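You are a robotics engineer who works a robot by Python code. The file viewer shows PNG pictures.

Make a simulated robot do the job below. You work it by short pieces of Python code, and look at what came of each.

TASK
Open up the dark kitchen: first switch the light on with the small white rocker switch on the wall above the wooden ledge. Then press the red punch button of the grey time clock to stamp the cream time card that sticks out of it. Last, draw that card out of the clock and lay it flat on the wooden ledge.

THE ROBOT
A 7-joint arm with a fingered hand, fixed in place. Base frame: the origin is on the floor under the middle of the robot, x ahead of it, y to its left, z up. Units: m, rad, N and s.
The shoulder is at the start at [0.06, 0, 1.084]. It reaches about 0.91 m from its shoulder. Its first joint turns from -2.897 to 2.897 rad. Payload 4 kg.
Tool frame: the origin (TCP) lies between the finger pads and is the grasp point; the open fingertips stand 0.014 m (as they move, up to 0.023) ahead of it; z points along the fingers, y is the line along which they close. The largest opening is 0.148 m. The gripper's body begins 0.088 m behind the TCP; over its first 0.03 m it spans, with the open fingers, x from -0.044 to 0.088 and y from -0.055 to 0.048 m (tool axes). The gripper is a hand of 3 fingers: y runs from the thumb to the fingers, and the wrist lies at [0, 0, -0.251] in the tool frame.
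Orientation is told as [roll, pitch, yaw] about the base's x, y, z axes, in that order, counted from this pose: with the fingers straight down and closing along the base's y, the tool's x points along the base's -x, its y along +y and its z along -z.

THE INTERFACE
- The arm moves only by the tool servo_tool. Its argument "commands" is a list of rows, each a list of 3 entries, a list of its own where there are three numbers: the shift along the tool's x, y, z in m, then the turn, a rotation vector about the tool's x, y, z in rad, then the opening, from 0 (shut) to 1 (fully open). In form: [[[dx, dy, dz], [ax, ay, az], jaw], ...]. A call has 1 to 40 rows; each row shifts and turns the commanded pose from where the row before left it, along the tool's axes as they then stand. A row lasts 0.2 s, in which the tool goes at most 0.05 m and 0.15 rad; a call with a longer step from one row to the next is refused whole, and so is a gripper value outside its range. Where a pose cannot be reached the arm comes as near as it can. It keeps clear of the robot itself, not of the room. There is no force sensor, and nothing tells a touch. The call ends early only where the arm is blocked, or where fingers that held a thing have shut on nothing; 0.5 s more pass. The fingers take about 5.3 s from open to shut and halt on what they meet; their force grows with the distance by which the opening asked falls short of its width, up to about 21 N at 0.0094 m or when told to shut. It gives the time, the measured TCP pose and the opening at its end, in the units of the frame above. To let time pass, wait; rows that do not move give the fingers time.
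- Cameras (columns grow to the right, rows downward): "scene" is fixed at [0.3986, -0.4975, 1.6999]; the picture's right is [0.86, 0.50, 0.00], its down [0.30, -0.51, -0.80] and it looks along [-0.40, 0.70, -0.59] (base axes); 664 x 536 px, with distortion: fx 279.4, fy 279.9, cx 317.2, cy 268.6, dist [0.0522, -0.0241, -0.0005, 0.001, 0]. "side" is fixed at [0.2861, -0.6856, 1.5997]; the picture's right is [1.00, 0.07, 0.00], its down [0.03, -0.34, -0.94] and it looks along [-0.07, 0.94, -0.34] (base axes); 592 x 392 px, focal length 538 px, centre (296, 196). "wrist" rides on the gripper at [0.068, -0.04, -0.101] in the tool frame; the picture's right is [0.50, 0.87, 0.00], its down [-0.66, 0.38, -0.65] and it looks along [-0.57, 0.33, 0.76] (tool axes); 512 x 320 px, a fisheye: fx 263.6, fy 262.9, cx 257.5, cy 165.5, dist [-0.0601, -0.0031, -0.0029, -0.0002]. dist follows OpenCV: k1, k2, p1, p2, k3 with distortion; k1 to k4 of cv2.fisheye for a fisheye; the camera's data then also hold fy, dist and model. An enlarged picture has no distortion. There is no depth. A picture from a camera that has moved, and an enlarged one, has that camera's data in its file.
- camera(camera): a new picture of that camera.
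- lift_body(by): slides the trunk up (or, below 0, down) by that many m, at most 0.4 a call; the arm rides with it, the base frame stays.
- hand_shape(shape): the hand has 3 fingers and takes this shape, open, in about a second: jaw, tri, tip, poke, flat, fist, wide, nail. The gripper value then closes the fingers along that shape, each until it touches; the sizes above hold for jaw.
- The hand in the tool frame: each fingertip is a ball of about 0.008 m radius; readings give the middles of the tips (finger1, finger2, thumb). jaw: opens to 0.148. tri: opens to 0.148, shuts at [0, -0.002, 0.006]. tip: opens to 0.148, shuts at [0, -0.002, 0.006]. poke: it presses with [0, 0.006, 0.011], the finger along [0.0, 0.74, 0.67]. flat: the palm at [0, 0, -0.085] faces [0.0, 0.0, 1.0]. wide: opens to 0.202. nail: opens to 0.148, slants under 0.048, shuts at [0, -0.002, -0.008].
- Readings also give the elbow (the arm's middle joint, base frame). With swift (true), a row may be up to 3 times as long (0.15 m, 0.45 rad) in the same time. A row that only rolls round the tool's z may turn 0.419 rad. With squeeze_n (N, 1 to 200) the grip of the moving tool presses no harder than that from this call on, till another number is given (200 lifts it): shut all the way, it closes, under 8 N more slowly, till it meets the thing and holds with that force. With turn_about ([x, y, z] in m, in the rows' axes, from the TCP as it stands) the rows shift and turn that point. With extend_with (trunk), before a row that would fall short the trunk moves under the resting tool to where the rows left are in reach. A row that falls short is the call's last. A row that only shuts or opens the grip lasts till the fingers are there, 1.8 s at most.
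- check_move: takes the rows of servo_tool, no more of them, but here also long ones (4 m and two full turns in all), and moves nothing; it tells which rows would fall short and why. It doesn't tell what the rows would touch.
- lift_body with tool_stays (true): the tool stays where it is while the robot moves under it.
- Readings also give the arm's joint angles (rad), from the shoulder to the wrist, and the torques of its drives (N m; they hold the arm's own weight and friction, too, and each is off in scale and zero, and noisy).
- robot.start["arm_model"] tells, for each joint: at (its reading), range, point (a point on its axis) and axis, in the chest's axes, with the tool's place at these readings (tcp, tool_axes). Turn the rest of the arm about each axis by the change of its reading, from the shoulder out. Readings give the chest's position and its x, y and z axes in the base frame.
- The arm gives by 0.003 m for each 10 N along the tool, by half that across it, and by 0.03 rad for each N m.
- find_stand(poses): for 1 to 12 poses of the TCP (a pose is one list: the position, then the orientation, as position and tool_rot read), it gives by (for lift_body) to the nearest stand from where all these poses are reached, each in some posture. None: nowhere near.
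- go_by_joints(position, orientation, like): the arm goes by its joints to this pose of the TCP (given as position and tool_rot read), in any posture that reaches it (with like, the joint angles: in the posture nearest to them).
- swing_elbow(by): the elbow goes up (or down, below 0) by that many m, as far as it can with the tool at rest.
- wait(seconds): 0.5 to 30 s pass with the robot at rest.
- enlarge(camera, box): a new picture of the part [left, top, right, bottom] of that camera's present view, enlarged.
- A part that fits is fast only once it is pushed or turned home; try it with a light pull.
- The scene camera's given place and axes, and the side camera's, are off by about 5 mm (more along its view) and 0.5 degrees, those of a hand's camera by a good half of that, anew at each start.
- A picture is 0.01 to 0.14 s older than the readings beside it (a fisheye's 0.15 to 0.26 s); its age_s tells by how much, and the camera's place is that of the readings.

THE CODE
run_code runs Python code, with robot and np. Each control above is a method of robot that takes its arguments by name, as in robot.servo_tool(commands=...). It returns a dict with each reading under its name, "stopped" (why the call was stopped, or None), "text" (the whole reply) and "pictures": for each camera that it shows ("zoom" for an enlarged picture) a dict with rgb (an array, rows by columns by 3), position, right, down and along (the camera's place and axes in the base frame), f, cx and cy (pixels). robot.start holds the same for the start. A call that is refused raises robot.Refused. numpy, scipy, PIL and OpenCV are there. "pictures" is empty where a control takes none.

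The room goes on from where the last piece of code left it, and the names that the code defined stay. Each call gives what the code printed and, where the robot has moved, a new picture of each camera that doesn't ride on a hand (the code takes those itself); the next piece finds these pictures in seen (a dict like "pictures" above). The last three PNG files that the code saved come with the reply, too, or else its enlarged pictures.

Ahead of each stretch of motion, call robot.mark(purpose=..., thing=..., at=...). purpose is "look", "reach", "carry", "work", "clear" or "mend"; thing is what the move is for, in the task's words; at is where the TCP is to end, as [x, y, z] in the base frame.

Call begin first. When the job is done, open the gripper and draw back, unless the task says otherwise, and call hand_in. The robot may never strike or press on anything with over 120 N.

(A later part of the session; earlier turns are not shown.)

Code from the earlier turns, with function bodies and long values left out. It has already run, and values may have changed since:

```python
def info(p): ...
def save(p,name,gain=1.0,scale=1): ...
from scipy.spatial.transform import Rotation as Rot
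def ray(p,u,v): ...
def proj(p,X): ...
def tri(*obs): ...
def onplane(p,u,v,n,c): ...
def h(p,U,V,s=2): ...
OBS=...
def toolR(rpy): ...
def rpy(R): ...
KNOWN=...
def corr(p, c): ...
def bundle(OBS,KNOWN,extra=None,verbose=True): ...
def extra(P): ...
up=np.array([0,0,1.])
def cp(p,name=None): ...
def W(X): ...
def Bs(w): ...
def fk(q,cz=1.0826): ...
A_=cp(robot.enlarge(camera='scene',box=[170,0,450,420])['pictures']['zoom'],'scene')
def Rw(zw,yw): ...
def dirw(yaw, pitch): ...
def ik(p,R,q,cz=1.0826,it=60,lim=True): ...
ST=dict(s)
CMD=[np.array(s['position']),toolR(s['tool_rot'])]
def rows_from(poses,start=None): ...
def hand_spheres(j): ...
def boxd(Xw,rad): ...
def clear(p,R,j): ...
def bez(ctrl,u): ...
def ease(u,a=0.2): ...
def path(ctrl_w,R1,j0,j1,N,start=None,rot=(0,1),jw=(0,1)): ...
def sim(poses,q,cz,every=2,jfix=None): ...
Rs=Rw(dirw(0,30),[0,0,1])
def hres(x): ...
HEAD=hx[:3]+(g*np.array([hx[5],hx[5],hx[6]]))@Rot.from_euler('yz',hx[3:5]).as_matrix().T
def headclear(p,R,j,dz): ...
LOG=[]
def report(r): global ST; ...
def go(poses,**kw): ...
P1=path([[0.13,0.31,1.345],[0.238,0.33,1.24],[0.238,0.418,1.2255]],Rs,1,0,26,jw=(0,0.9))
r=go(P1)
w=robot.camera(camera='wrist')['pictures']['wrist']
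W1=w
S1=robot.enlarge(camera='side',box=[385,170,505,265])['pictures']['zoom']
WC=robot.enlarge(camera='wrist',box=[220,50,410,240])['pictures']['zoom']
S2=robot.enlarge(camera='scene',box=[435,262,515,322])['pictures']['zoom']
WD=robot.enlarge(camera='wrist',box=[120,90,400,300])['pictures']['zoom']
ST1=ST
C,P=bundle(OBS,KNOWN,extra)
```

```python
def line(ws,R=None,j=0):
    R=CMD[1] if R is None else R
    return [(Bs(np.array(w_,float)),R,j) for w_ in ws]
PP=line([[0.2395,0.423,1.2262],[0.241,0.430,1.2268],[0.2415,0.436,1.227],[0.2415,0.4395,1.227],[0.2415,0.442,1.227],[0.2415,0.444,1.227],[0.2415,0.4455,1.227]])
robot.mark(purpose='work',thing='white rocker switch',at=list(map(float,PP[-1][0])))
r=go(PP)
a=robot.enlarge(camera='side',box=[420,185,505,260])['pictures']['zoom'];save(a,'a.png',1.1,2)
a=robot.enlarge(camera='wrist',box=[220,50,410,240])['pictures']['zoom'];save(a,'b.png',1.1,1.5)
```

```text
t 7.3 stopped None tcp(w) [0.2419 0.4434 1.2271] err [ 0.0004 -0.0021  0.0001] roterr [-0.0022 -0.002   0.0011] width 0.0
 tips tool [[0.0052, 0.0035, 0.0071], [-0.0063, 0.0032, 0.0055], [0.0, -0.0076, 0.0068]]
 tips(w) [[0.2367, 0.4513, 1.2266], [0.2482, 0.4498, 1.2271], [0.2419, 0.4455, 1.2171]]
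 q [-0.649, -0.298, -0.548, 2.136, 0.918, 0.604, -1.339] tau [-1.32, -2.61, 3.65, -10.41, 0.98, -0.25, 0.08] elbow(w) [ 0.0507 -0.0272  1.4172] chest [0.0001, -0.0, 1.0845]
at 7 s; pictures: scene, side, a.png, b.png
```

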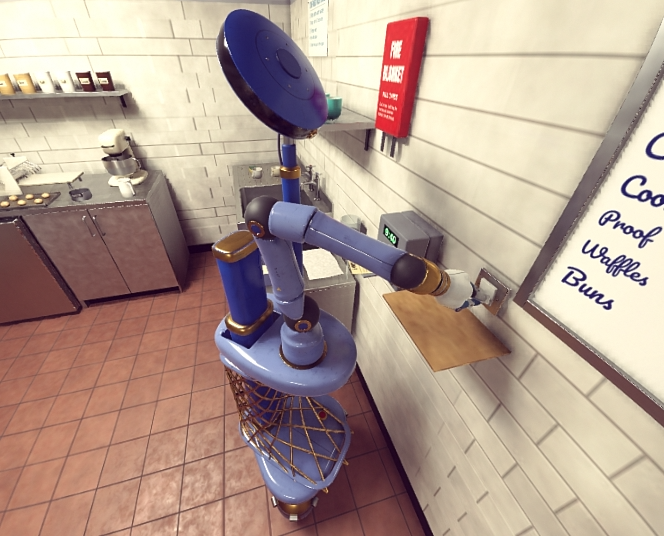

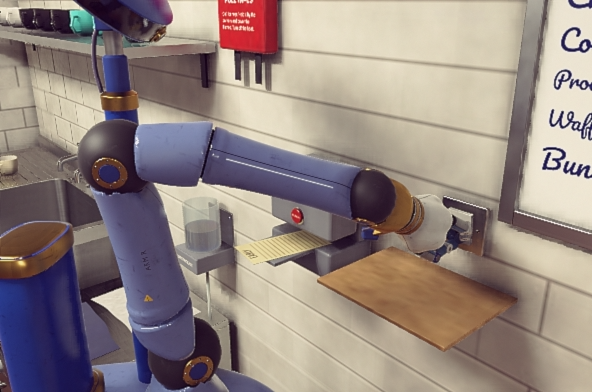

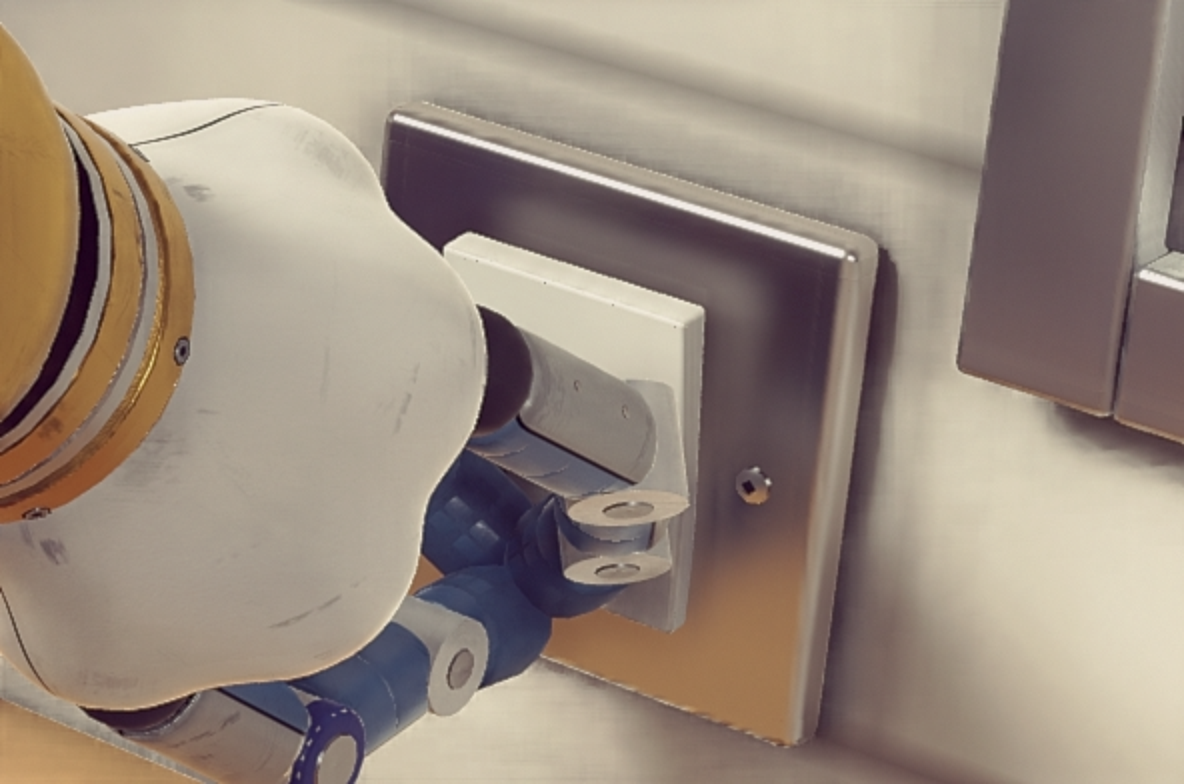

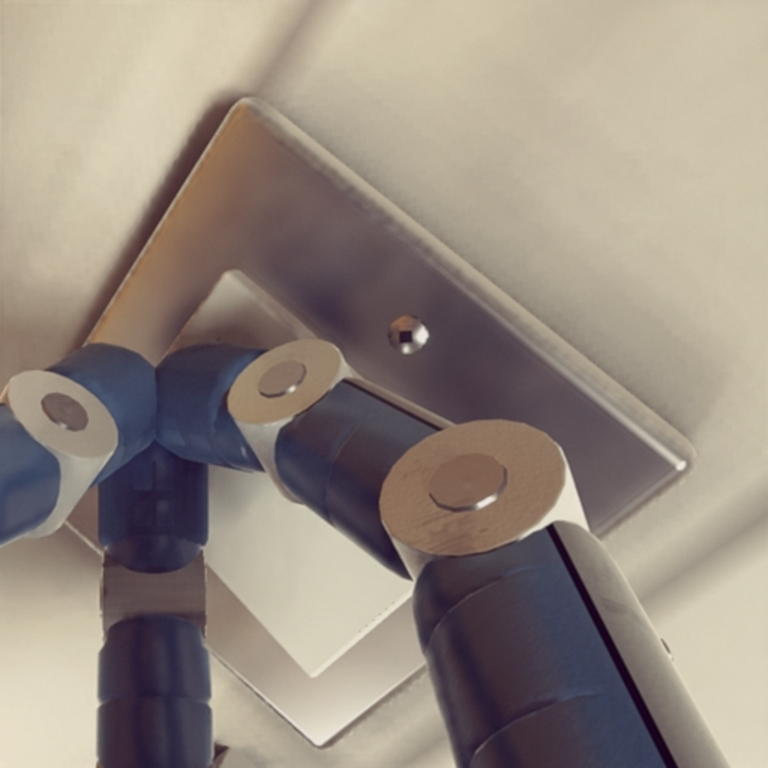

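```python
for nm,(U,V) in dict(a=(413,628),b=(447,640),c=(500,622),d=(531,592),e=(500,582),f=(440,600)).items():
    print(nm,onplane(cp(robot.start['pictures']['scene']) if False else A_,U/2,V/2,up,1.28))
def bodyclear(q,cz):
    _,_,pts,_=fk(q,cz);u=np.linspace(0,1,12)[:,None]
    X=np.vstack([pts[1]+(pts[3]-pts[1])*u,pts[3]+(pts[5]-pts[3])*u]);rad=np.r_[np.full(12,0.052),np.linspace(0.052,0.042,12)]
    d=np.linalg.norm(np.maximum(np.maximum(np.array([-0.17,-0.04,0])-X,X-np.array([-0.12,0.04,1.255])),0),axis=1)-rad-0.025
    dn=np.linalg.norm(X[:,:2]-[-0.057,0.146],axis=1)-rad-0.028
    dh=np.linalg.norm(X[:,None]-(HEAD+[0,0,cz-1.0826])[None],axis=2).min(1)-rad
    return np.array([d.min(),dn.min(),dh.min()]).round(3)
def sim(poses,q,cz,every=2):
    for i,(p,R,j) in enumerate(poses):
        q,ok=ik(p,R,q,cz);_,_,pts,_=fk(q,cz)
        if i%every==every-1 or i==len(poses)-1: print(i,W(p).round(3),ok,q.round(2),'elb',W(pts[3]).round(2),*clear(p,R,j),bodyclear(q,cz),headclear(p,R,j,cz-1.0826))
    return q
qn=np.array(ST['joint angles'])
Rb=Rw(dirw(25,20),[0,0,1]);Rg=Rw(dirw(35,0),[0,0,1])
for mid,Rm in [([0.16,0.33,1.222],Rw(dirw(14,25),[0,0,1])),([-0.03,0.305,1.207],Rb)]:
    print('----')
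    Pa=path([[0.24,0.34,1.228],[mid[0]+0.04,mid[1]-0.0,1.22],mid],Rm,0,0,10)
    q=sim(Pa,qn,1.0845,5)
    for cz in np.linspace(1.0845,0.8345,11)[1:]:
        q,_=ik(Pa[-1][0],Rm,q,cz)
    q=sim(Pa[-1:],q,cz)
    Pb=path([[-0.03,0.305,1.207]],Rb,0,0,10,start=Pa[-1][:2]);q=sim(Pb,q,cz,5)
    Pc=path([[-0.03,0.2,1.21],[-0.03,0.19,1.152]],Rg,0,0.3,10,start=Pb[-1][:2]);q=sim(Pc,q,cz,5)
    Pd=path([[-0.06,0.17,1.155]],Rg,0,0,4,start=Pc[-1][:2]);q=sim(Pd,q,cz,5)
    Pe=path([[0.2,0.17,1.17],[0.21,0.26,1.152]],Rg,0,0,10,start=Pd[-1][:2]);q=sim(Pe,q,cz,5)
    print(robot.check_move(commands=rows_from(Pa))['text'])
```

```text
a [-0.1758 -0.069   1.28  ]
b [-0.1278 -0.0678  1.28  ]
c [-0.1043 -0.0131  1.28  ]
d [-0.1176  0.0546  1.28  ]
e [-0.1642  0.0546  1.28  ]
f [-0.1942 -0.0115  1.28  ]
----
4 [0.215 0.348 1.224] True [-0.57 -0.57 -0.63  2.3   0.8   0.79 -1.43] elb [ 0.03 -0.11  1.38] ledge 0.054 [0.032 0.107 0.187] 0.321
9 [0.16  0.33  1.222] True [-0.57 -0.7  -0.58  2.41  0.8   0.83 -1.46] elb [ 0.02 -0.15  1.36] ledge 0.05 [0.014 0.107 0.215] 0.305
0 [0.16  0.33  1.222] True [-0.5  -0.48 -0.42  1.53  0.7   1.33 -0.89] elb [ 0.02 -0.08  1.15] ledge 0.05 [0.008 0.107 0.124] 0.197
4 [0.065 0.318 1.215] True [-0.48 -0.65 -0.22  1.71  0.72  1.24 -0.81] elb [-0.   -0.13  1.13] clock 0.027 [-0.021  0.105  0.104] 0.132
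9 [-0.03   0.305  1.207] True [-0.48 -0.77 -0.03  1.83  0.79  1.15 -0.74] elb [-0.02 -0.16  1.1 ] card 0.029 [-0.029  0.103  0.065] 0.074
4 [-0.03   0.224  1.195] True [-0.57 -1.04 -0.17  2.04  0.87  1.15 -0.83] elb [-0.01 -0.22  1.04] card 0.015 [-0.01   0.106  0.114] 0.076
9 [-0.03   0.19   1.152] True [-0.65 -1.26 -0.27  2.32  0.98  1.04 -1.01] elb [ 0.01 -0.27  0.97] card 0.011 [0.005 0.107 0.188] 0.118
3 [-0.06   0.17   1.155] True [-0.6  -1.33 -0.19  2.32  1.    1.07 -0.91] elb [-0.01 -0.27  0.95] card 0.04 [-0.005  0.107  0.172] 0.104
4 [0.138 0.192 1.162] True [-0.91 -1.1  -0.74  2.04  0.71  1.23 -1.15] elb [ 0.1  -0.24  1.01] ledge 0.07 [0.053 0.107 0.305] 0.227
9 [0.21  0.26  1.152] True [-1.18 -0.97 -0.97  1.9   0.67  1.18 -1.28] elb [ 0.17 -0.19  1.04] ledge 0.003 [0.086 0.107 0.338] 0.311
every row is in reach
fingertips at the last pose, as now bent (base frame): [[0.345, 0.13, 1.221], [0.355, 0.124, 1.221], [0.348, 0.124, 1.211]]
----
4 [0.12  0.336 1.222] True [-0.54 -0.77 -0.41  2.48  0.82  0.74 -1.33] elb [ 0.   -0.17  1.35] ledge 0.05 [-0.002  0.107  0.217] 0.273
9 [-0.03   0.305  1.207] False [-0.62 -1.07 -0.09  2.57  1.02  0.68 -1.23] elb [ 0.   -0.23  1.28] card 0.029 [-0.002  0.107  0.204] 0.24
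0 [-0.03   0.305  1.207] True [-0.46 -0.77 -0.03  1.83  0.8   1.15 -0.75] elb [-0.02 -0.15  1.1 ] card 0.029 [-0.031  0.103  0.065] 0.074
4 [-0.03   0.305  1.207] True [-0.46 -0.77 -0.03  1.83  0.8   1.15 -0.75] elb [-0.02 -0.15  1.1 ] card 0.029 [-0.031  0.103  0.065] 0.074
9 [-0.03   0.305  1.207] True [-0.46 -0.77 -0.03  1.83  0.8   1.15 -0.75] elb [-0.02 -0.15  1.1 ] card 0.029 [-0.031  0.103  0.065] 0.074
4 [-0.03   0.224  1.195] True [-0.55 -1.03 -0.17  2.04  0.88  1.15 -0.84] elb [-0.01 -0.22  1.04] card 0.015 [-0.013  0.106  0.114] 0.076
9 [-0.03   0.19   1.152] True [-0.64 -1.26 -0.27  2.32  0.99  1.06 -1.02] elb [ 0.01 -0.26  0.97] card 0.011 [0.003 0.107 0.188] 0.118
3 [-0.06   0.17   1.155] True [-0.58 -1.32 -0.19  2.32  1.01  1.08 -0.92] elb [-0.02 -0.27  0.95] card 0.04 [-0.008  0.107  0.172] 0.104
4 [0.138 0.192 1.162] True [-0.9  -1.09 -0.74  2.04  0.73  1.24 -1.16] elb [ 0.1  -0.24  1.01] ledge 0.07 [0.051 0.107 0.304] 0.227
9 [0.21  0.26  1.152] True [-1.17 -0.96 -0.97  1.9   0.69  1.19 -1.29] elb [ 0.17 -0.19  1.04] ledge 0.003 [0.085 0.107 0.335] 0.311
would fall short: row 7, 8, 9 (row 7: joint 4 at its end (1 is at the shoulder); short by 0.042 m and 0.052 rad; the last pose is in reach with the trunk moved by -0.05 m; with extend_with the robot looks for a place from which the rows are in reach)
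fingertips at the last pose, as now bent (base frame): [[0.191, 0.246, 1.207], [0.202, 0.242, 1.207], [0.195, 0.241, 1.196]]
at 7 s; pictures: scene, side
```

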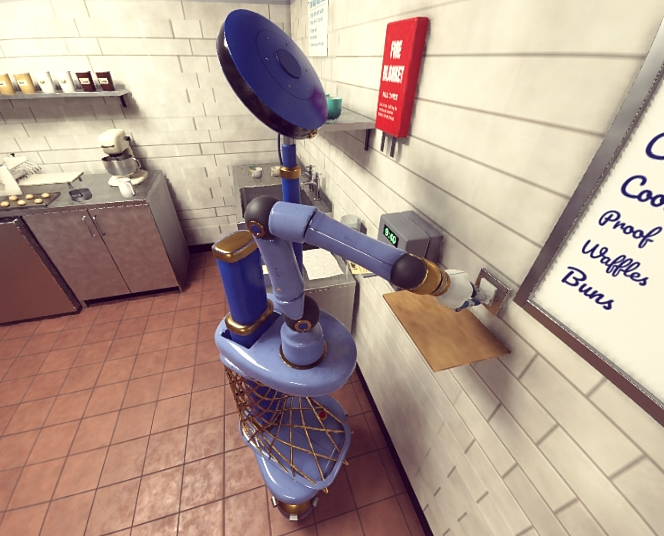

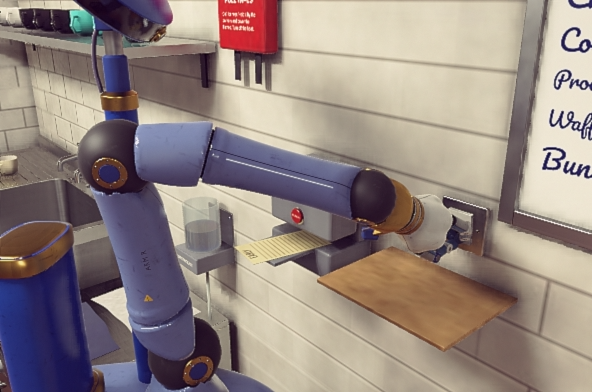

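```python
Rm=Rw(dirw(16,24),[0,0,1])
Pa=path([[0.242,0.37,1.23],[0.215,0.345,1.225],[0.17,0.335,1.222]],Rm,0,0,8,rot=(0.1,1))
robot.mark(purpose='clear',thing='white rocker switch',at=list(map(float,Pa[-1][0])))
r=go(Pa)
print(bodyclear(np.array(ST['joint angles']),ST['chest position'][2]))
a=robot.enlarge(camera='side',box=[420,185,505,260])['pictures']['zoom'];save(a,'a.png',1.1,1)
```

```text
t 9.2 stopped None tcp(w) [0.1704 0.3343 1.2202] err [ 0.0004 -0.0007 -0.0018] roterr [-0.0013 -0.0024 -0.0061] width 0.0
 tips tool [[0.0064, 0.0041, 0.0064], [-0.0067, 0.0035, 0.0064], [0.0006, -0.0073, 0.0057]]
 tips(w) [[0.1622, 0.3398, 1.2213], [0.1749, 0.3431, 1.2208], [0.1692, 0.3363, 1.2112]]
 q [-0.623, -0.653, -0.656, 2.377, 0.829, 0.852, -1.532] tau [-0.41, 2.83, 3.22, -8.92, 0.78, 0.0, 0.08] elbow(w) [ 0.0379 -0.1418  1.368 ] chest [0.0008, 0.0008, 1.0839]
[0.026 0.107 0.212]
at 9 s; pictures: scene, side, a.png
```

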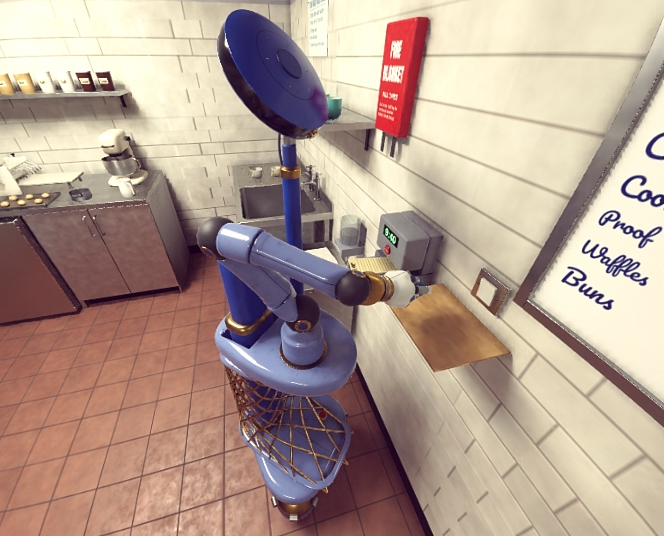

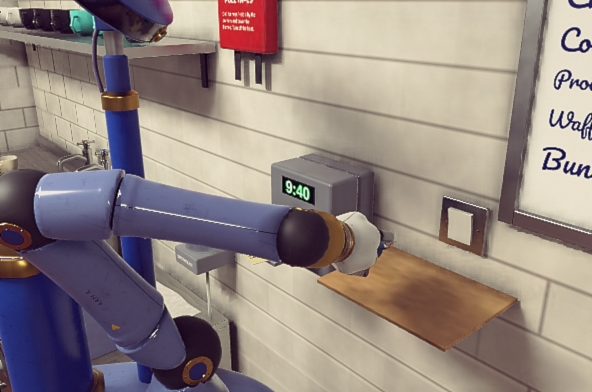

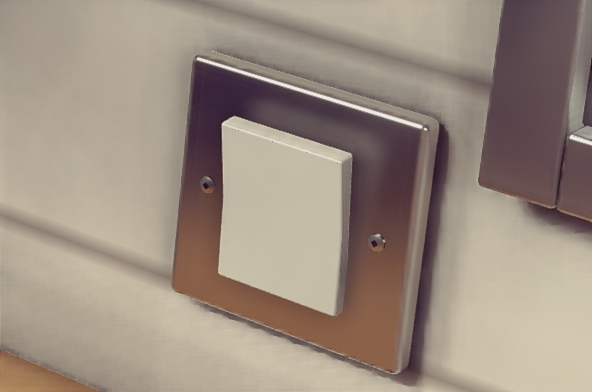

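```python
REF=robot.enlarge(camera='scene',box=[335,205,445,295])['pictures']['zoom'];save(REF,'a.png',1.0,1.5)
robot.mark(purpose='reach',thing='red punch button',at=list(map(float,Bs([-0.04,0.312,1.205]))))
r=robot.lift_body(by=-0.25,tool_stays=True);report(r);print(r['text'])
print(bodyclear(np.array(ST['joint angles']),ST['chest position'][2]))
```

```text
t 13.4 stopped None tcp(w) [0.1707 0.3348 1.2221] err [ 0.0007 -0.0002  0.0001] roterr [-0.002  -0.0037 -0.0042] width 0.0001
 tips tool [[0.0064, 0.0041, 0.0064], [-0.0071, 0.0035, 0.0057], [0.0006, -0.0073, 0.0057]]
 tips(w) [[0.1625, 0.3403, 1.2232], [0.1758, 0.3431, 1.223], [0.1696, 0.3368, 1.2131]]
 q [-0.569, -0.452, -0.494, 1.515, 0.716, 1.335, -0.934] tau [0.0, -0.18, 2.54, -7.25, 0.92, -0.53, 0.04] elbow(w) [ 0.0326 -0.079   1.153 ] chest [0.0014, -0.0002, 0.8351]
time_s: 13.4
position: [0.3571, 0.1172, 1.2221]
tool_rot: [1.149, -0.003, -0.507]
width: 0.0001
shape: jaw
fingertips: [[0.0064, 0.0041, 0.0064], [-0.0071, 0.0035, 0.0057], [0.0006, -0.0073, 0.0057]]
joint angles: [-0.569, -0.452, -0.494, 1.515, 0.716, 1.335, -0.934]
joint torques: [0.0, -0.18, 2.54, -7.25, 0.92, -0.53, 0.04]
elbow: [-0.0325, -0.079, 1.153]
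trunk travel left (down, up): [-0.269, 0.321]
chest position: [0.0014, -0.0002, 0.8351]
chest axes: [[1.0, 0.0, 0.0], [0.0, 1.0, 0.0], [0.0, 0.0, 1.0]]
[0.021 0.107 0.133]
at 13 s; pictures: scene, side, a.png
```

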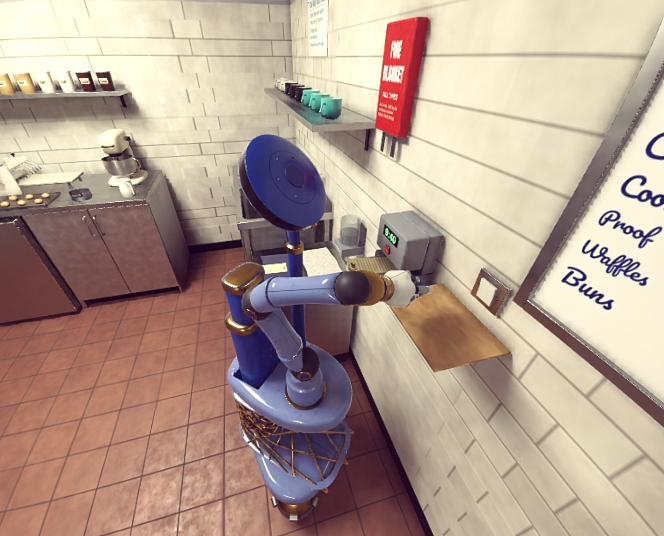

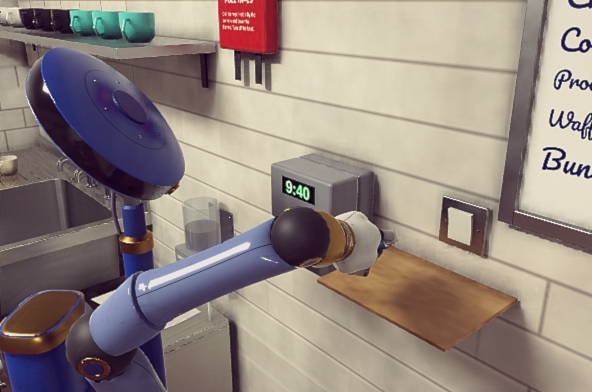

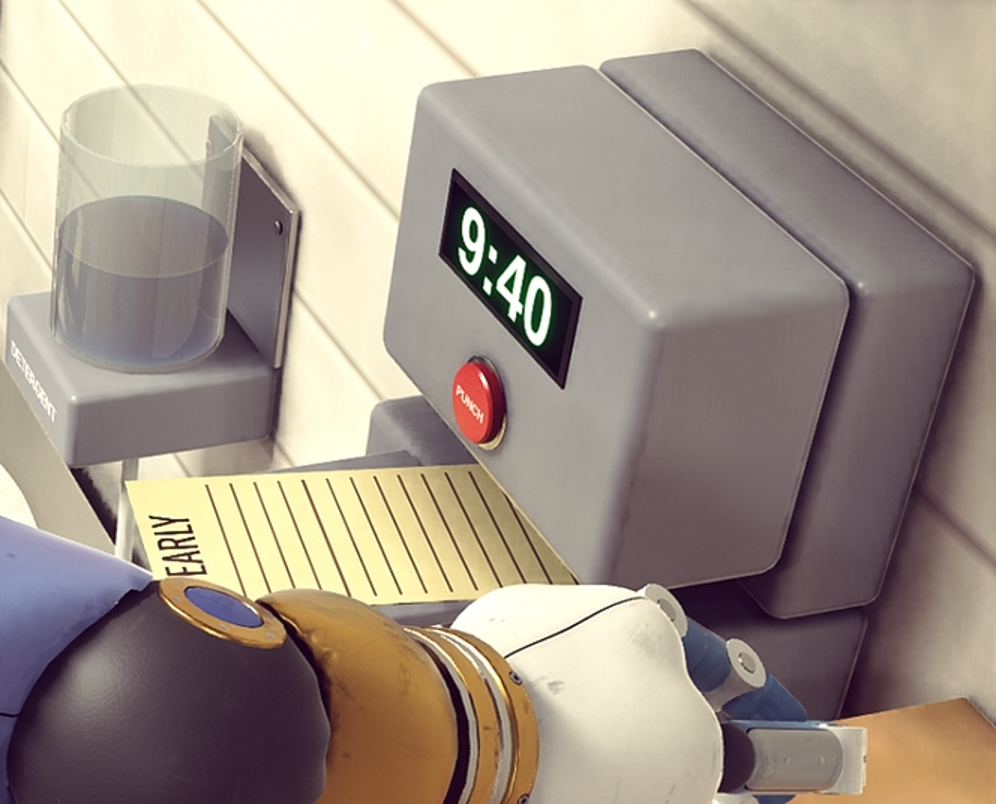

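```python
p1=np.array(ST1['position']);R1=toolR(ST1['tool_rot'])
for nm,u_,pts_ in [('f1',np.array([0.866,0.5,0]),[(632,305),(797,398)]),('th',np.array([0,-1.,0]),[(438,335),(245,395)])]:
    nn=np.cross([0,0,1.],u_);nn*=np.sign(nn@[0.068,-0.04,0])
    for U,V in pts_:
        o,d=ray(cp(WD),U/2,V/2);o=R1.T@(o-p1);d=R1.T@d
        X=o+d*(0.0088-nn@o)/(nn@d);print(nm,'radial',X@u_,'z',X[2])
def hand_spheres(j):
    r=0.008+0.074*j;S=[]
    for ux,uy in [(0.866,0.5),(-0.866,0.5),(0,-1)]:
        zt=0.006+0.009*np.sin(np.pi*j)
        for rr,z,rad in [(r,zt,0.0085),(r+0.011*(1-j),zt-0.016,0.010),(0.040+0.028*j,-0.035,0.012),(0.037+0.015*j,-0.06,0.012)]:
            S.append([ux*rr,uy*rr,z,rad])
    S+=[[0,0,-0.115,0.052],[0,0,-0.17,0.036],[0,0,-0.21,0.042],[0,0,-0.251,0.046],[0.075,-0.044,-0.111,0.022]]
    return np.array(S)
BOX={'wall':([-2,0.473,0],[2,1,3]),'clock':([-0.140,0.3545,1.176],[0.047,0.48,1.296]),'cbase':([-0.140,0.3545,1.09],[0.047,0.48,1.150]),
'tray':([-0.099,0.256,1.144],[0.0,0.356,1.150]),'card':([-0.106,0.225,1.150],[0.009,0.40,1.1515]),'ledge':([0.090,0.2755,1.14],[0.349,0.48,1.150]),
'board':([0.29,0.45,1.268],[1.2,0.48,2.0]),'switch':([0.197,0.452,1.2],[0.285,0.48,1.288])}
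qn=np.array(ST['joint angles']);cz=ST['chest position'][2]
Rb=Rw(dirw(25,22),[0,0,1])
tt=np.array([[0.0062,0.0038,0.0063],[-0.0066,0.0038,0.0063],[0,-0.0073,0.0063]]);print(W(tt@Rb.T))
Pb=path([[0.11,0.30,1.218],[-0.03,0.29,1.208],[-0.052,0.316,1.2035]],Rb,0,0,12)
q=sim(Pb,qn,cz,1)
Pp=line([[-0.053,0.338,1.2035]],Rb);q=sim(Pp,q,cz)
Rg=Rw(dirw(35,0),[0,0,1])
Pc=path([[-0.04,0.2,1.215],[-0.02,0.19,1.2],[-0.025,0.20,1.153]],Rg,0,0.3,12,start=Pp[-1][:2],rot=(0.3,1));q=sim(Pc,q,cz,2)
Pd=line([[-0.05,0.24,1.153],[-0.063,0.17,1.155],[0.2,0.2,1.17],[0.21,0.26,1.153]],Rg)
print(robot.check_move(commands=rows_from(Pb+Pp+Pc+Pd))['text'])
```

```text
f1 radial 0.024447557972844522 z -0.013339991240239726
f1 radial 0.03940212107903778 z -0.04184933166438939
th radial 0.017705811880497375 z -0.015964854360063854
th radial 0.03914414889196235 z -0.04124617432309669
[[-0.0087  0.004   0.0012]
 [ 0.0029  0.0094  0.0012]
 [-0.0013  0.0028 -0.0091]]
0 [0.166 0.333 1.222] True [-0.57 -0.46 -0.49  1.53  0.72  1.34 -0.93] elb [ 0.03 -0.08  1.15] ledge 0.037 [0.019 0.107 0.134] 0.208
1 [0.153 0.326 1.221] True [-0.56 -0.5  -0.45  1.55  0.71  1.33 -0.92] elb [ 0.03 -0.09  1.15] ledge 0.036 [0.011 0.107 0.132] 0.195
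2 [0.129 0.318 1.219] True [-0.54 -0.55 -0.39  1.6   0.7   1.31 -0.88] elb [ 0.02 -0.1   1.14] ledge 0.035 [0.    0.107 0.127] 0.175
3 [0.102 0.311 1.217] True [-0.52 -0.61 -0.32  1.65  0.69  1.29 -0.85] elb [ 0.01 -0.12  1.13] ledge 0.034 [-0.009  0.106  0.12 ] 0.153
4 [0.073 0.306 1.215] True [-0.5  -0.65 -0.25  1.69  0.69  1.27 -0.81] elb [ 0.   -0.13  1.12] ledge 0.033 [-0.016  0.106  0.109] 0.132
5 [0.045 0.303 1.213] True [-0.48 -0.69 -0.18  1.73  0.7   1.25 -0.77] elb [-0.01 -0.14  1.12] clock 0.034 [-0.022  0.105  0.097] 0.113
6 [0.017 0.301 1.211] True [-0.47 -0.73 -0.12  1.75  0.71  1.23 -0.74] elb [-0.01 -0.15  1.11] card 0.032 [-0.027  0.104  0.082] 0.098
7 [-0.008  0.302  1.209] True [-0.46 -0.75 -0.06  1.78  0.73  1.2  -0.71] elb [-0.02 -0.15  1.11] card 0.022 [-0.03   0.103  0.068] 0.082
8 [-0.028  0.305  1.207] True [-0.46 -0.76 -0.01  1.79  0.74  1.17 -0.69] elb [-0.02 -0.15  1.1 ] card 0.019 [-0.032  0.103  0.057] 0.067
9 [-0.044  0.31   1.205] True [-0.46 -0.76  0.03  1.8   0.76  1.15 -0.68] elb [-0.02 -0.15  1.1 ] card 0.017 [-0.034  0.102  0.049] 0.058
10 [-0.05   0.314  1.204] True [-0.46 -0.75  0.04  1.8   0.77  1.13 -0.68] elb [-0.02 -0.15  1.11] card 0.016 [-0.035  0.099  0.047] 0.056
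11 [-0.052  0.316  1.204] True [-0.46 -0.75  0.05  1.81  0.77  1.13 -0.68] elb [-0.02 -0.15  1.11] card 0.016 [-0.035  0.098  0.047] 0.056
0 [-0.053  0.338  1.204] True [-0.46 -0.7   0.07  1.79  0.78  1.09 -0.69] elb [-0.02 -0.13  1.12] clock -0.001 [-0.035  0.093  0.049] 0.064
1 [-0.049  0.305  1.206] True [-0.46 -0.77  0.03  1.8   0.76  1.16 -0.67] elb [-0.02 -0.15  1.1 ] card 0.017 [-0.033  0.102  0.047] 0.054
3 [-0.041  0.247  1.207] True [-0.47 -0.88 -0.04  1.81  0.73  1.28 -0.65] elb [-0.03 -0.18  1.08] card 0.024 [-0.029  0.104  0.054] 0.048
5 [-0.032  0.214  1.2  ] True [-0.54 -1.01 -0.14  1.93  0.78  1.25 -0.72] elb [-0.02 -0.22  1.05] card 0.02 [-0.016  0.106  0.089] 0.057
7 [-0.026  0.199  1.186] True [-0.59 -1.11 -0.2   2.07  0.84  1.17 -0.82] elb [-0.01 -0.24  1.02] card 0.014 [-0.004  0.107  0.13 ] 0.081
9 [-0.024  0.198  1.165] True [-0.66 -1.2  -0.25  2.24  0.92  1.06 -0.95] elb [ 0.01 -0.26  0.99] card 0.013 [0.007 0.107 0.172] 0.106
11 [-0.025  0.2    1.153] True [-0.69 -1.24 -0.27  2.32  0.96  1.   -1.02] elb [ 0.02 -0.26  0.98] card 0.008 [0.013 0.107 0.189] 0.117
every row is in reach
fingertips at the last pose, as now bent (base frame): [[0.328, 0.042, 1.157], [0.341, 0.04, 1.157], [0.334, 0.041, 1.146]]
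at 13 s; pictures: scene, side
```

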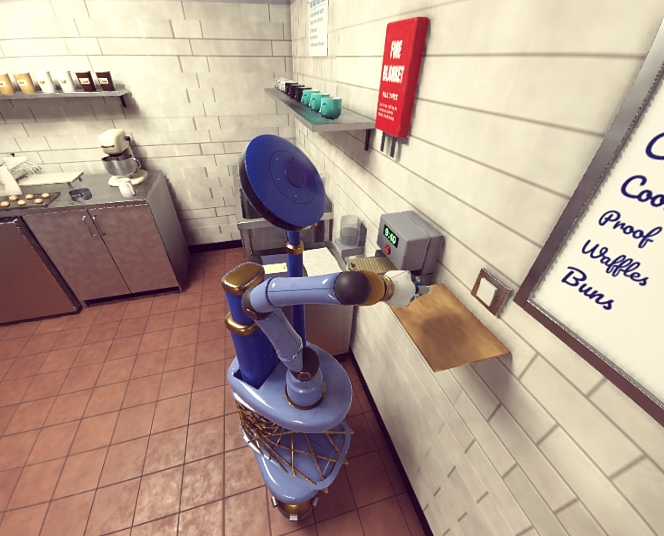

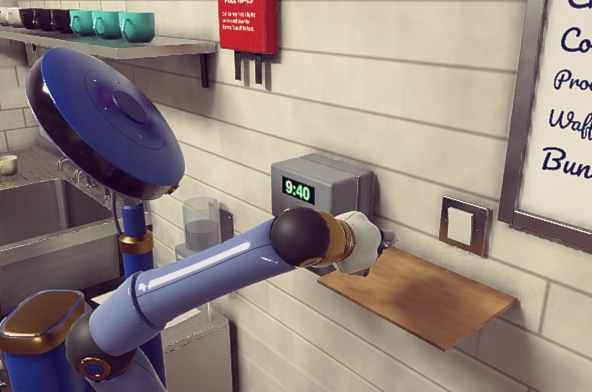

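```python
def swing(q,cz,by):
    x0,R0_,pts,_=fk(q,cz);z0=pts[3][2]
    for _ in range(400):
        x,Rc,pts,axs=fk(q,cz)
        if (pts[3][2]-z0)*np.sign(by)>=abs(by): break
        J=np.vstack([np.cross(axs,x-pts).T,axs.T]);v=np.linalg.svd(J)[2][-1]
        if (fk(q+0.01*v,cz)[2][3][2]-pts[3][2])*by<0: v=-v
        q,_=ik(x0,R0_,q+0.01*v,cz)
    return q
for by in [-0.02,-0.03]:
    q=swing(qn,cz,by);print('by',by,q,W(fk(q,cz)[2][3]))
    q=sim(Pb,q,cz,6);q=sim(Pp,q,cz);q=sim(Pc,q,cz,6);q=sim(Pd,q,cz,1)
```

```text
by -0.02 [-1.0171 -0.59   -0.5988  1.515   0.3655  1.1956 -0.6924] [ 0.0995 -0.1107  1.1317]
5 [0.045 0.303 1.213] True [-0.87 -0.75 -0.24  1.73  0.38  1.11 -0.52] elb [ 0.07 -0.16  1.11] clock 0.034 [0.041 0.107 0.115] 0.113
11 [-0.052  0.316  1.204] True [-0.84 -0.75 -0.02  1.81  0.44  0.98 -0.43] elb [ 0.05 -0.16  1.11] card 0.016 [0.031 0.107 0.056] 0.056
0 [-0.053  0.338  1.204] True [-0.85 -0.69 -0.02  1.79  0.45  0.94 -0.44] elb [ 0.05 -0.14  1.12] clock -0.001 [0.032 0.107 0.061] 0.064
5 [-0.032  0.214  1.2  ] True [-0.88 -1.04 -0.1   1.93  0.46  1.07 -0.44] elb [ 0.07 -0.23  1.04] card 0.02 [0.039 0.107 0.089] 0.057
11 [-0.025  0.2    1.153] True [-1.07 -1.33 -0.2   2.32  0.57  0.73 -0.66] elb [ 0.14 -0.26  0.95] card 0.008 [0.065 0.107 0.189] 0.117
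0 [-0.05   0.24   1.153] True [-1.13 -1.21 -0.16  2.35  0.63  0.57 -0.7 ] elb [ 0.15 -0.24  0.99] card -0.004 [0.071 0.107 0.167] 0.121
1 [-0.063  0.17   1.155] True [-0.99 -1.38 -0.07  2.32  0.63  0.77 -0.56] elb [ 0.11 -0.27  0.94] card 0.038 [0.054 0.107 0.171] 0.104
2 [0.2  0.2  1.17] True [-1.32 -1.29 -0.72  1.86  0.27  1.14 -0.83] elb [ 0.22 -0.22  0.96] ledge 0.062 [0.094 0.107 0.367] 0.268
3 [0.21  0.26  1.153] True [-1.43 -1.25 -0.81  1.89  0.24  1.01 -0.91] elb [ 0.25 -0.19  0.97] ledge 0.001 [0.101 0.107 0.38 ] 0.305
by -0.03 [-1.1592 -0.6468 -0.605   1.515   0.2184  1.1658 -0.5849] [ 0.1268 -0.1165  1.1219]
5 [0.045 0.303 1.213] True [-1.01 -0.77 -0.25  1.73  0.25  1.08 -0.42] elb [ 0.1  -0.16  1.1 ] clock 0.034 [0.06  0.107 0.121] 0.113
11 [-0.052  0.316  1.204] True [-0.98 -0.75 -0.04  1.81  0.31  0.94 -0.32] elb [ 0.08 -0.16  1.11] card 0.016 [0.051 0.107 0.059] 0.056
0 [-0.053  0.338  1.204] True [-0.99 -0.7  -0.05  1.79  0.31  0.91 -0.34] elb [ 0.08 -0.14  1.12] clock -0.001 [0.053 0.107 0.064] 0.064
5 [-0.032  0.214  1.2  ] True [-1.01 -1.05 -0.08  1.93  0.33  1.02 -0.32] elb [ 0.11 -0.22  1.03] card 0.02 [0.055 0.107 0.089] 0.057
11 [-0.025  0.2    1.153] True [-1.18 -1.35 -0.17  2.32  0.41  0.68 -0.5 ] elb [ 0.17 -0.25  0.95] card 0.008 [0.078 0.107 0.189] 0.117
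0 [-0.05   0.24   1.153] True [-1.24 -1.23 -0.15  2.35  0.44  0.51 -0.53] elb [ 0.18 -0.23  0.98] card -0.004 [0.082 0.107 0.167] 0.121
1 [-0.063  0.17   1.155] True [-1.11 -1.39 -0.04  2.32  0.47  0.7  -0.41] elb [ 0.15 -0.26  0.93] card 0.038 [0.067 0.107 0.171] 0.104
2 [0.2  0.2  1.17] True [-1.41 -1.36 -0.65  1.86  0.13  1.11 -0.7 ] elb [ 0.25 -0.21  0.93] ledge 0.062 [0.099 0.107 0.368] 0.268
3 [0.21  0.26  1.153] True [-1.52 -1.33 -0.74  1.89  0.09  0.99 -0.77] elb [ 0.27 -0.18  0.94] ledge 0.001 [0.103 0.107 0.384] 0.305
at 13 s; pictures: none, as the robot has not moved
```

```python
Rb=Rw(dirw(23,24),[0,0,1]);print(W(tt@Rb.T))
Pb=path([[0.11,0.30,1.220],[-0.03,0.29,1.211],[-0.051,0.314,1.2045]],Rb,0,0,12)
robot.mark(purpose='reach',thing='red punch button',at=list(map(float,Pb[-1][0])))
r=robot.swing_elbow(by=-0.02);report(r)
if r['stopped'] is None and np.linalg.norm(np.array(r['position'])-CMD[0])<0.004:
    r=go(Pb)
    print(bodyclear(np.array(ST['joint angles']),ST['chest position'][2]))
    W2=robot.camera(camera='wrist')['pictures']['wrist'];W2['cam']='wrist';save(W2,'a.png',1.1,2)
    WE=robot.enlarge(camera='wrist',box=[220,30,430,240])['pictures']['zoom'];WE['cam']='wrist';save(WE,'b.png',1.1,2)
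    for k in ['BTN','DTL','DBL','DBR','DTR']: print(k,proj(cp(WE),P[k])*2)
    ST2=ST
```

```text
[[-0.0086  0.0043  0.0009]
 [ 0.0032  0.0093  0.0009]
 [-0.0011  0.0026 -0.0092]]
t 14.4 stopped None tcp(w) [0.1711 0.335  1.2218] err [ 0.0011  0.     -0.0002] roterr [-0.002  -0.0037 -0.0042] width 0.0
 tips tool [[0.0076, 0.0048, 0.0064], [-0.0071, 0.0035, 0.0057], [0.0006, -0.0073, 0.0057]]
 tips(w) [[0.1617, 0.3405, 1.2235], [0.1761, 0.3433, 1.2227], [0.1699, 0.337, 1.2128]]
 q [-0.942, -0.56, -0.592, 1.51, 0.436, 1.218, -0.742] tau [0.49, 2.13, 4.05, -6.95, 0.67, -0.61, 0.09] elbow(w) [ 0.0827 -0.1068  1.1352] chest [0.0008, -0.0002, 0.8338]
t 17.2 stopped None tcp(w) [-0.0511  0.3136  1.2042] err [-0.0001 -0.0004 -0.0003] roterr [-0.002  -0.0052  0.0027] width 0.0
 tips tool [[0.0064, 0.0039, 0.0058], [-0.0071, 0.0035, 0.0057], [0.0006, -0.0073, 0.0057]]
 tips(w) [[-0.0597, 0.3174, 1.2054], [-0.0472, 0.3225, 1.2051], [-0.0525, 0.3154, 1.1952]]
 q [-0.733, -0.731, 0.021, 1.765, 0.473, 1.045, -0.431] tau [-0.42, 3.42, -0.52, -7.47, 0.5, -0.71, 0.04] elbow(w) [ 0.0319 -0.1544  1.1098] chest [0.0008, -0.0001, 0.8337]
[0.013 0.107 0.045]
BTN [[181.8509 634.6697]]
DTL [[684.2433 666.9653]]
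DBL [[516.3924 537.1313]]
DBR [[175.8403 941.3622]]
DTR [[ 325.2735 1059.0044]]
at 17 s; pictures: scene, side, a.png, b.png
```

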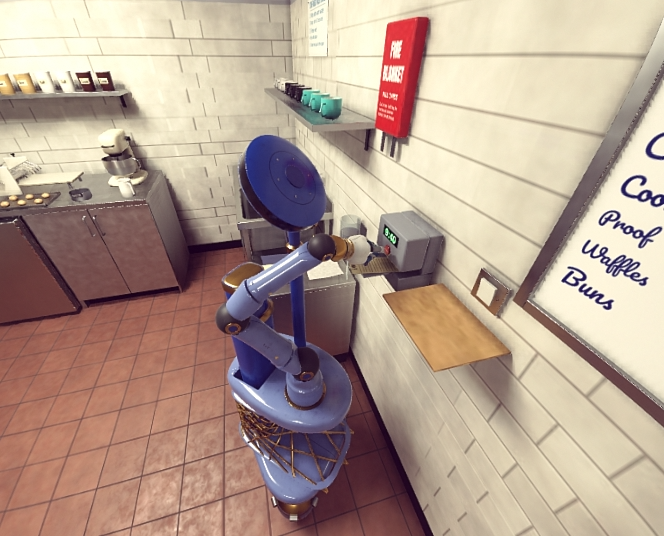

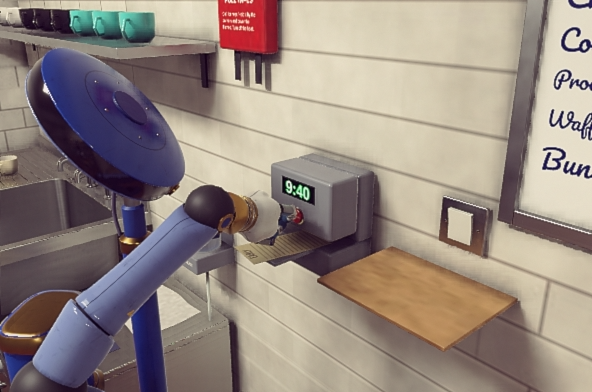

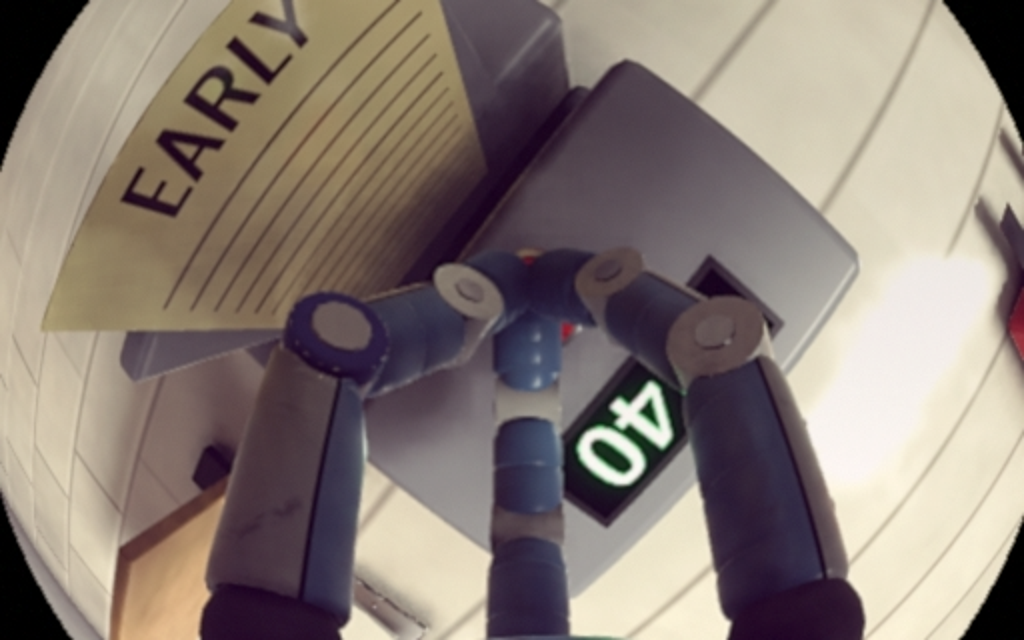

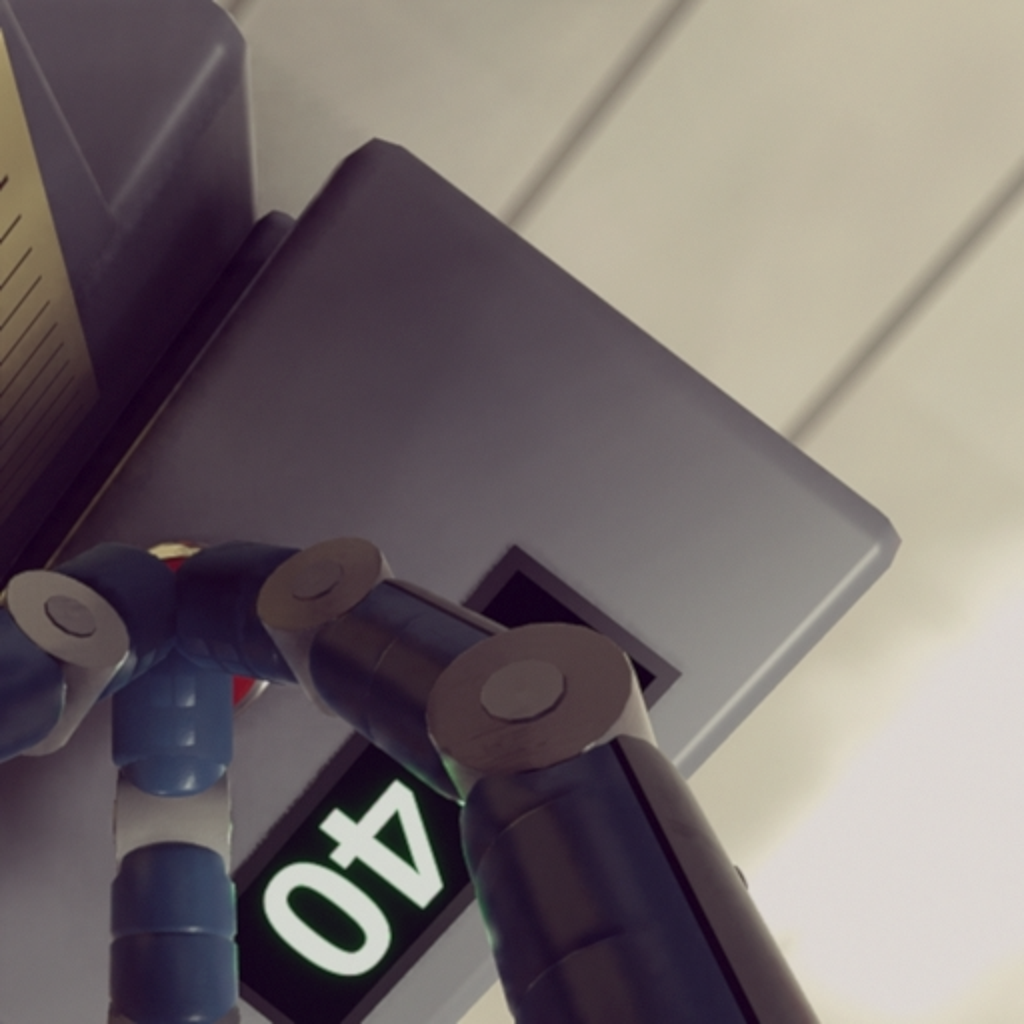

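```python
OBS['DTL'].append(h(WE,682,673));OBS['DBL'].append(h(WE,515,544));OBS['DTR'].append(h(W2,607,527))
OBS['CFR'].append(h(W2,42,330));OBS['C1R'].append(h(W2,165,308))
C,P=bundle(OBS,KNOWN,extra,verbose=False);print(C)
for k in P: print(k,W(P[k]))
print(proj(cp(W2),[P['CFR'],P['C1R'],P['TFR'],P['LFL']])*2)
SB0=robot.enlarge(camera='side',box=[262,188,330,242])['pictures']['zoom'];SB0['cam']='side';save(SB0,'a.png',1.1,2)
SB1=robot.enlarge(camera='scene',box=[362,228,412,276])['pictures']['zoom'];SB1['cam']='scene';save(SB1,'b.png',1.1,1.5)
```

```text
{'scene': array([ 0.0036,  0.0028,  0.0025,  0.0002,  0.0006, -0.0009]), 'side': array([-0.0021, -0.002 , -0.0005, -0.0016, -0.0002,  0.0013]), 'wrist': array([-0.0024, -0.0021, -0.0018,  0.0005, -0.0028, -0.001 ])}
LFL [0.0912 0.2756 1.1497]
LFR [0.3477 0.2753 1.1496]
LBL [0.0906 0.4732 1.1497]
LBR [0.3482 0.4732 1.1499]
BTN [-0.0494  0.3493  1.2024]
DTL [-0.0973  0.3544  1.2737]
DTR [-0.0015  0.3543  1.2736]
DBR [-0.0014  0.3543  1.2375]
DBL [-0.0973  0.3544  1.2376]
CFR [-0.0212  0.225   1.1512]
CFL [-0.1051  0.2405  1.1511]
C1R [-0.0209  0.2557  1.1516]
C1L [-0.0944  0.2687  1.1515]
TFR [-0.0008  0.2559  1.1492]
STL [0.2193 0.4603 1.2721]
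STR [0.262  0.4602 1.2721]
SBR [0.2626 0.4531 1.2179]
SBL [0.2196 0.4531 1.2178]
SSL [0.2099 0.4631 1.2446]
SSR [0.2715 0.463  1.2447]
[[ 41.9052 329.7225]
 [165.08   307.3809]
 [132.0458 378.6287]
 [129.2412 561.8463]]
at 17 s; pictures: a.png, b.png
```

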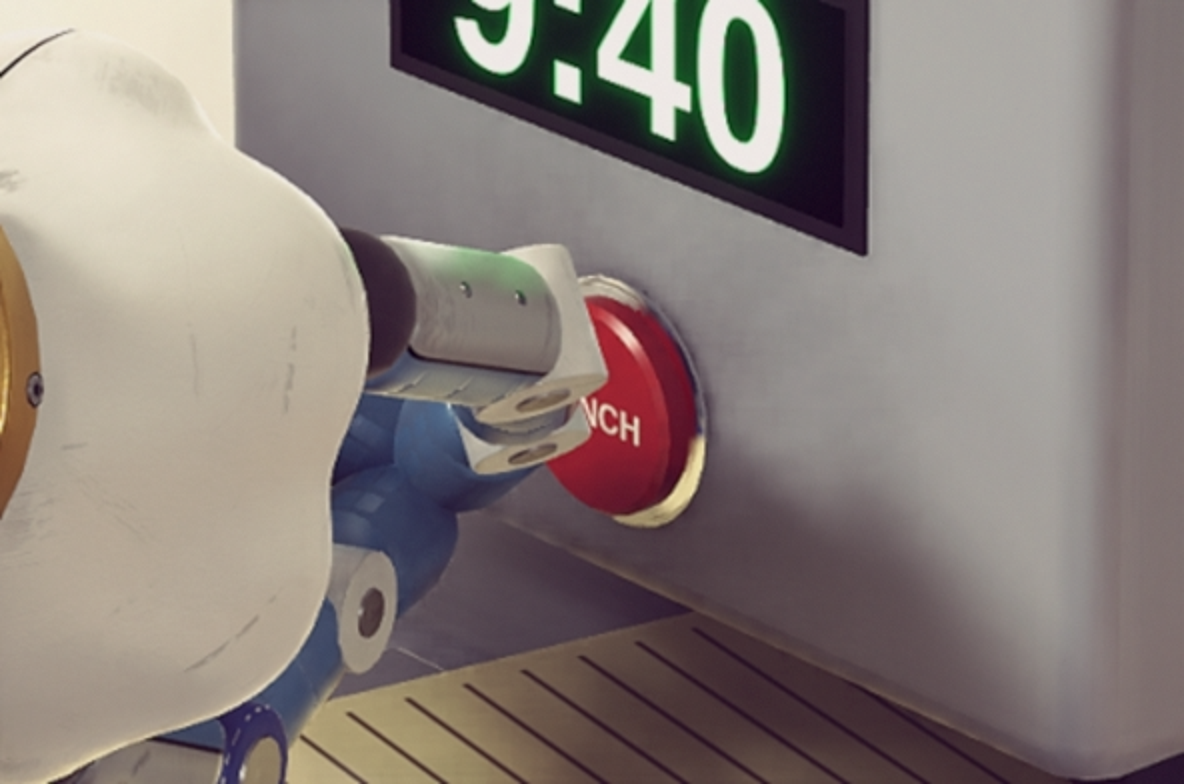

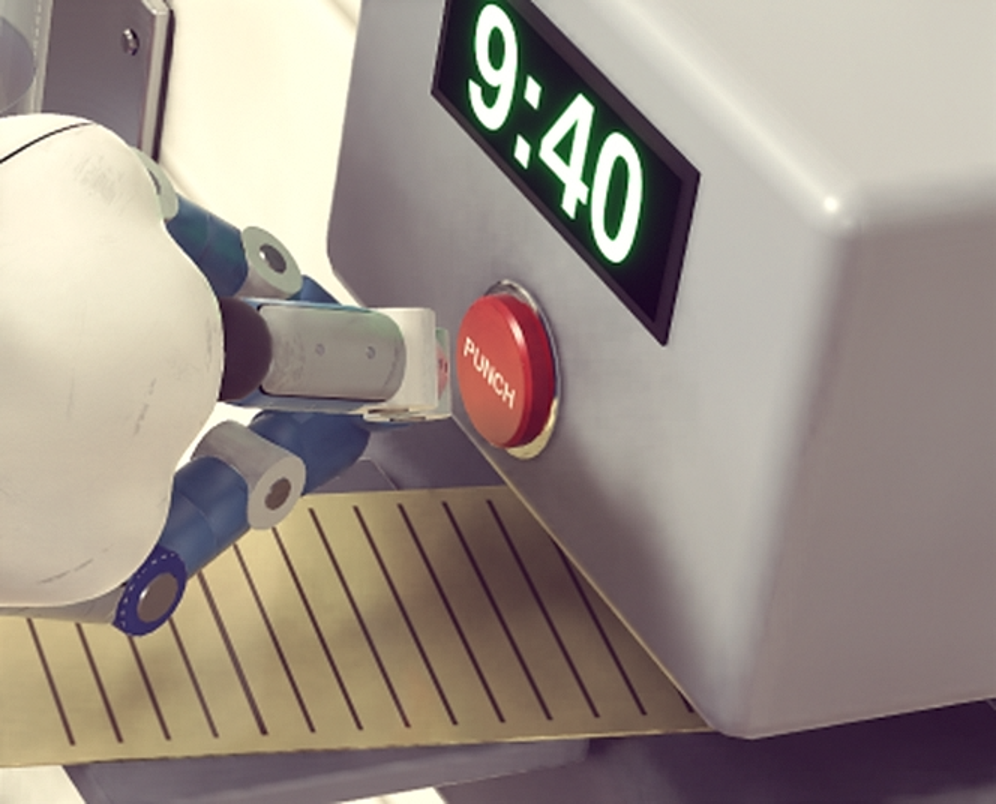

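```python
PP=line([[-0.051,0.319,1.204],[-0.051,0.325,1.2035],[-0.051,0.330,1.2035],[-0.051,0.3335,1.2035],[-0.051,0.336,1.2035],[-0.051,0.338,1.2035],[-0.051,0.3395,1.2035]])
robot.mark(purpose='work',thing='red punch button',at=list(map(float,PP[-1][0])))
r=go(PP)
a=robot.enlarge(camera='side',box=[262,188,330,242])['pictures']['zoom'];save(a,'a.png',1.1,2)
a=robot.enlarge(camera='scene',box=[362,228,412,276])['pictures']['zoom'];save(a,'b.png',1.1,1.5)
W3=robot.camera(camera='wrist')['pictures']['wrist'];W3['cam']='wrist';save(W3,'c.png',1.2,2)
```

```text
t 18.8 stopped None tcp(w) [-0.0497  0.3366  1.2035] err [ 0.0013 -0.0029  0.    ] roterr [-0.0006 -0.0035 -0.0003] width 0.0003
 tips tool [[0.0073, 0.0038, 0.0052], [-0.0062, 0.0035, 0.0049], [0.0, -0.008, 0.006]]
 tips(w) [[-0.0588, 0.3396, 1.2048], [-0.0463, 0.3445, 1.2047], [-0.0505, 0.3387, 1.1937]]
 q [-0.738, -0.677, 0.021, 1.751, 0.48, 1.005, -0.45] tau [0.59, 5.2, -0.36, -7.29, 0.3, -1.27, 0.06] elbow(w) [ 0.0303 -0.142   1.1173] chest [0.0003, -0.0005, 0.8337]
at 19 s; pictures: scene, side, a.png, b.png, c.png
```

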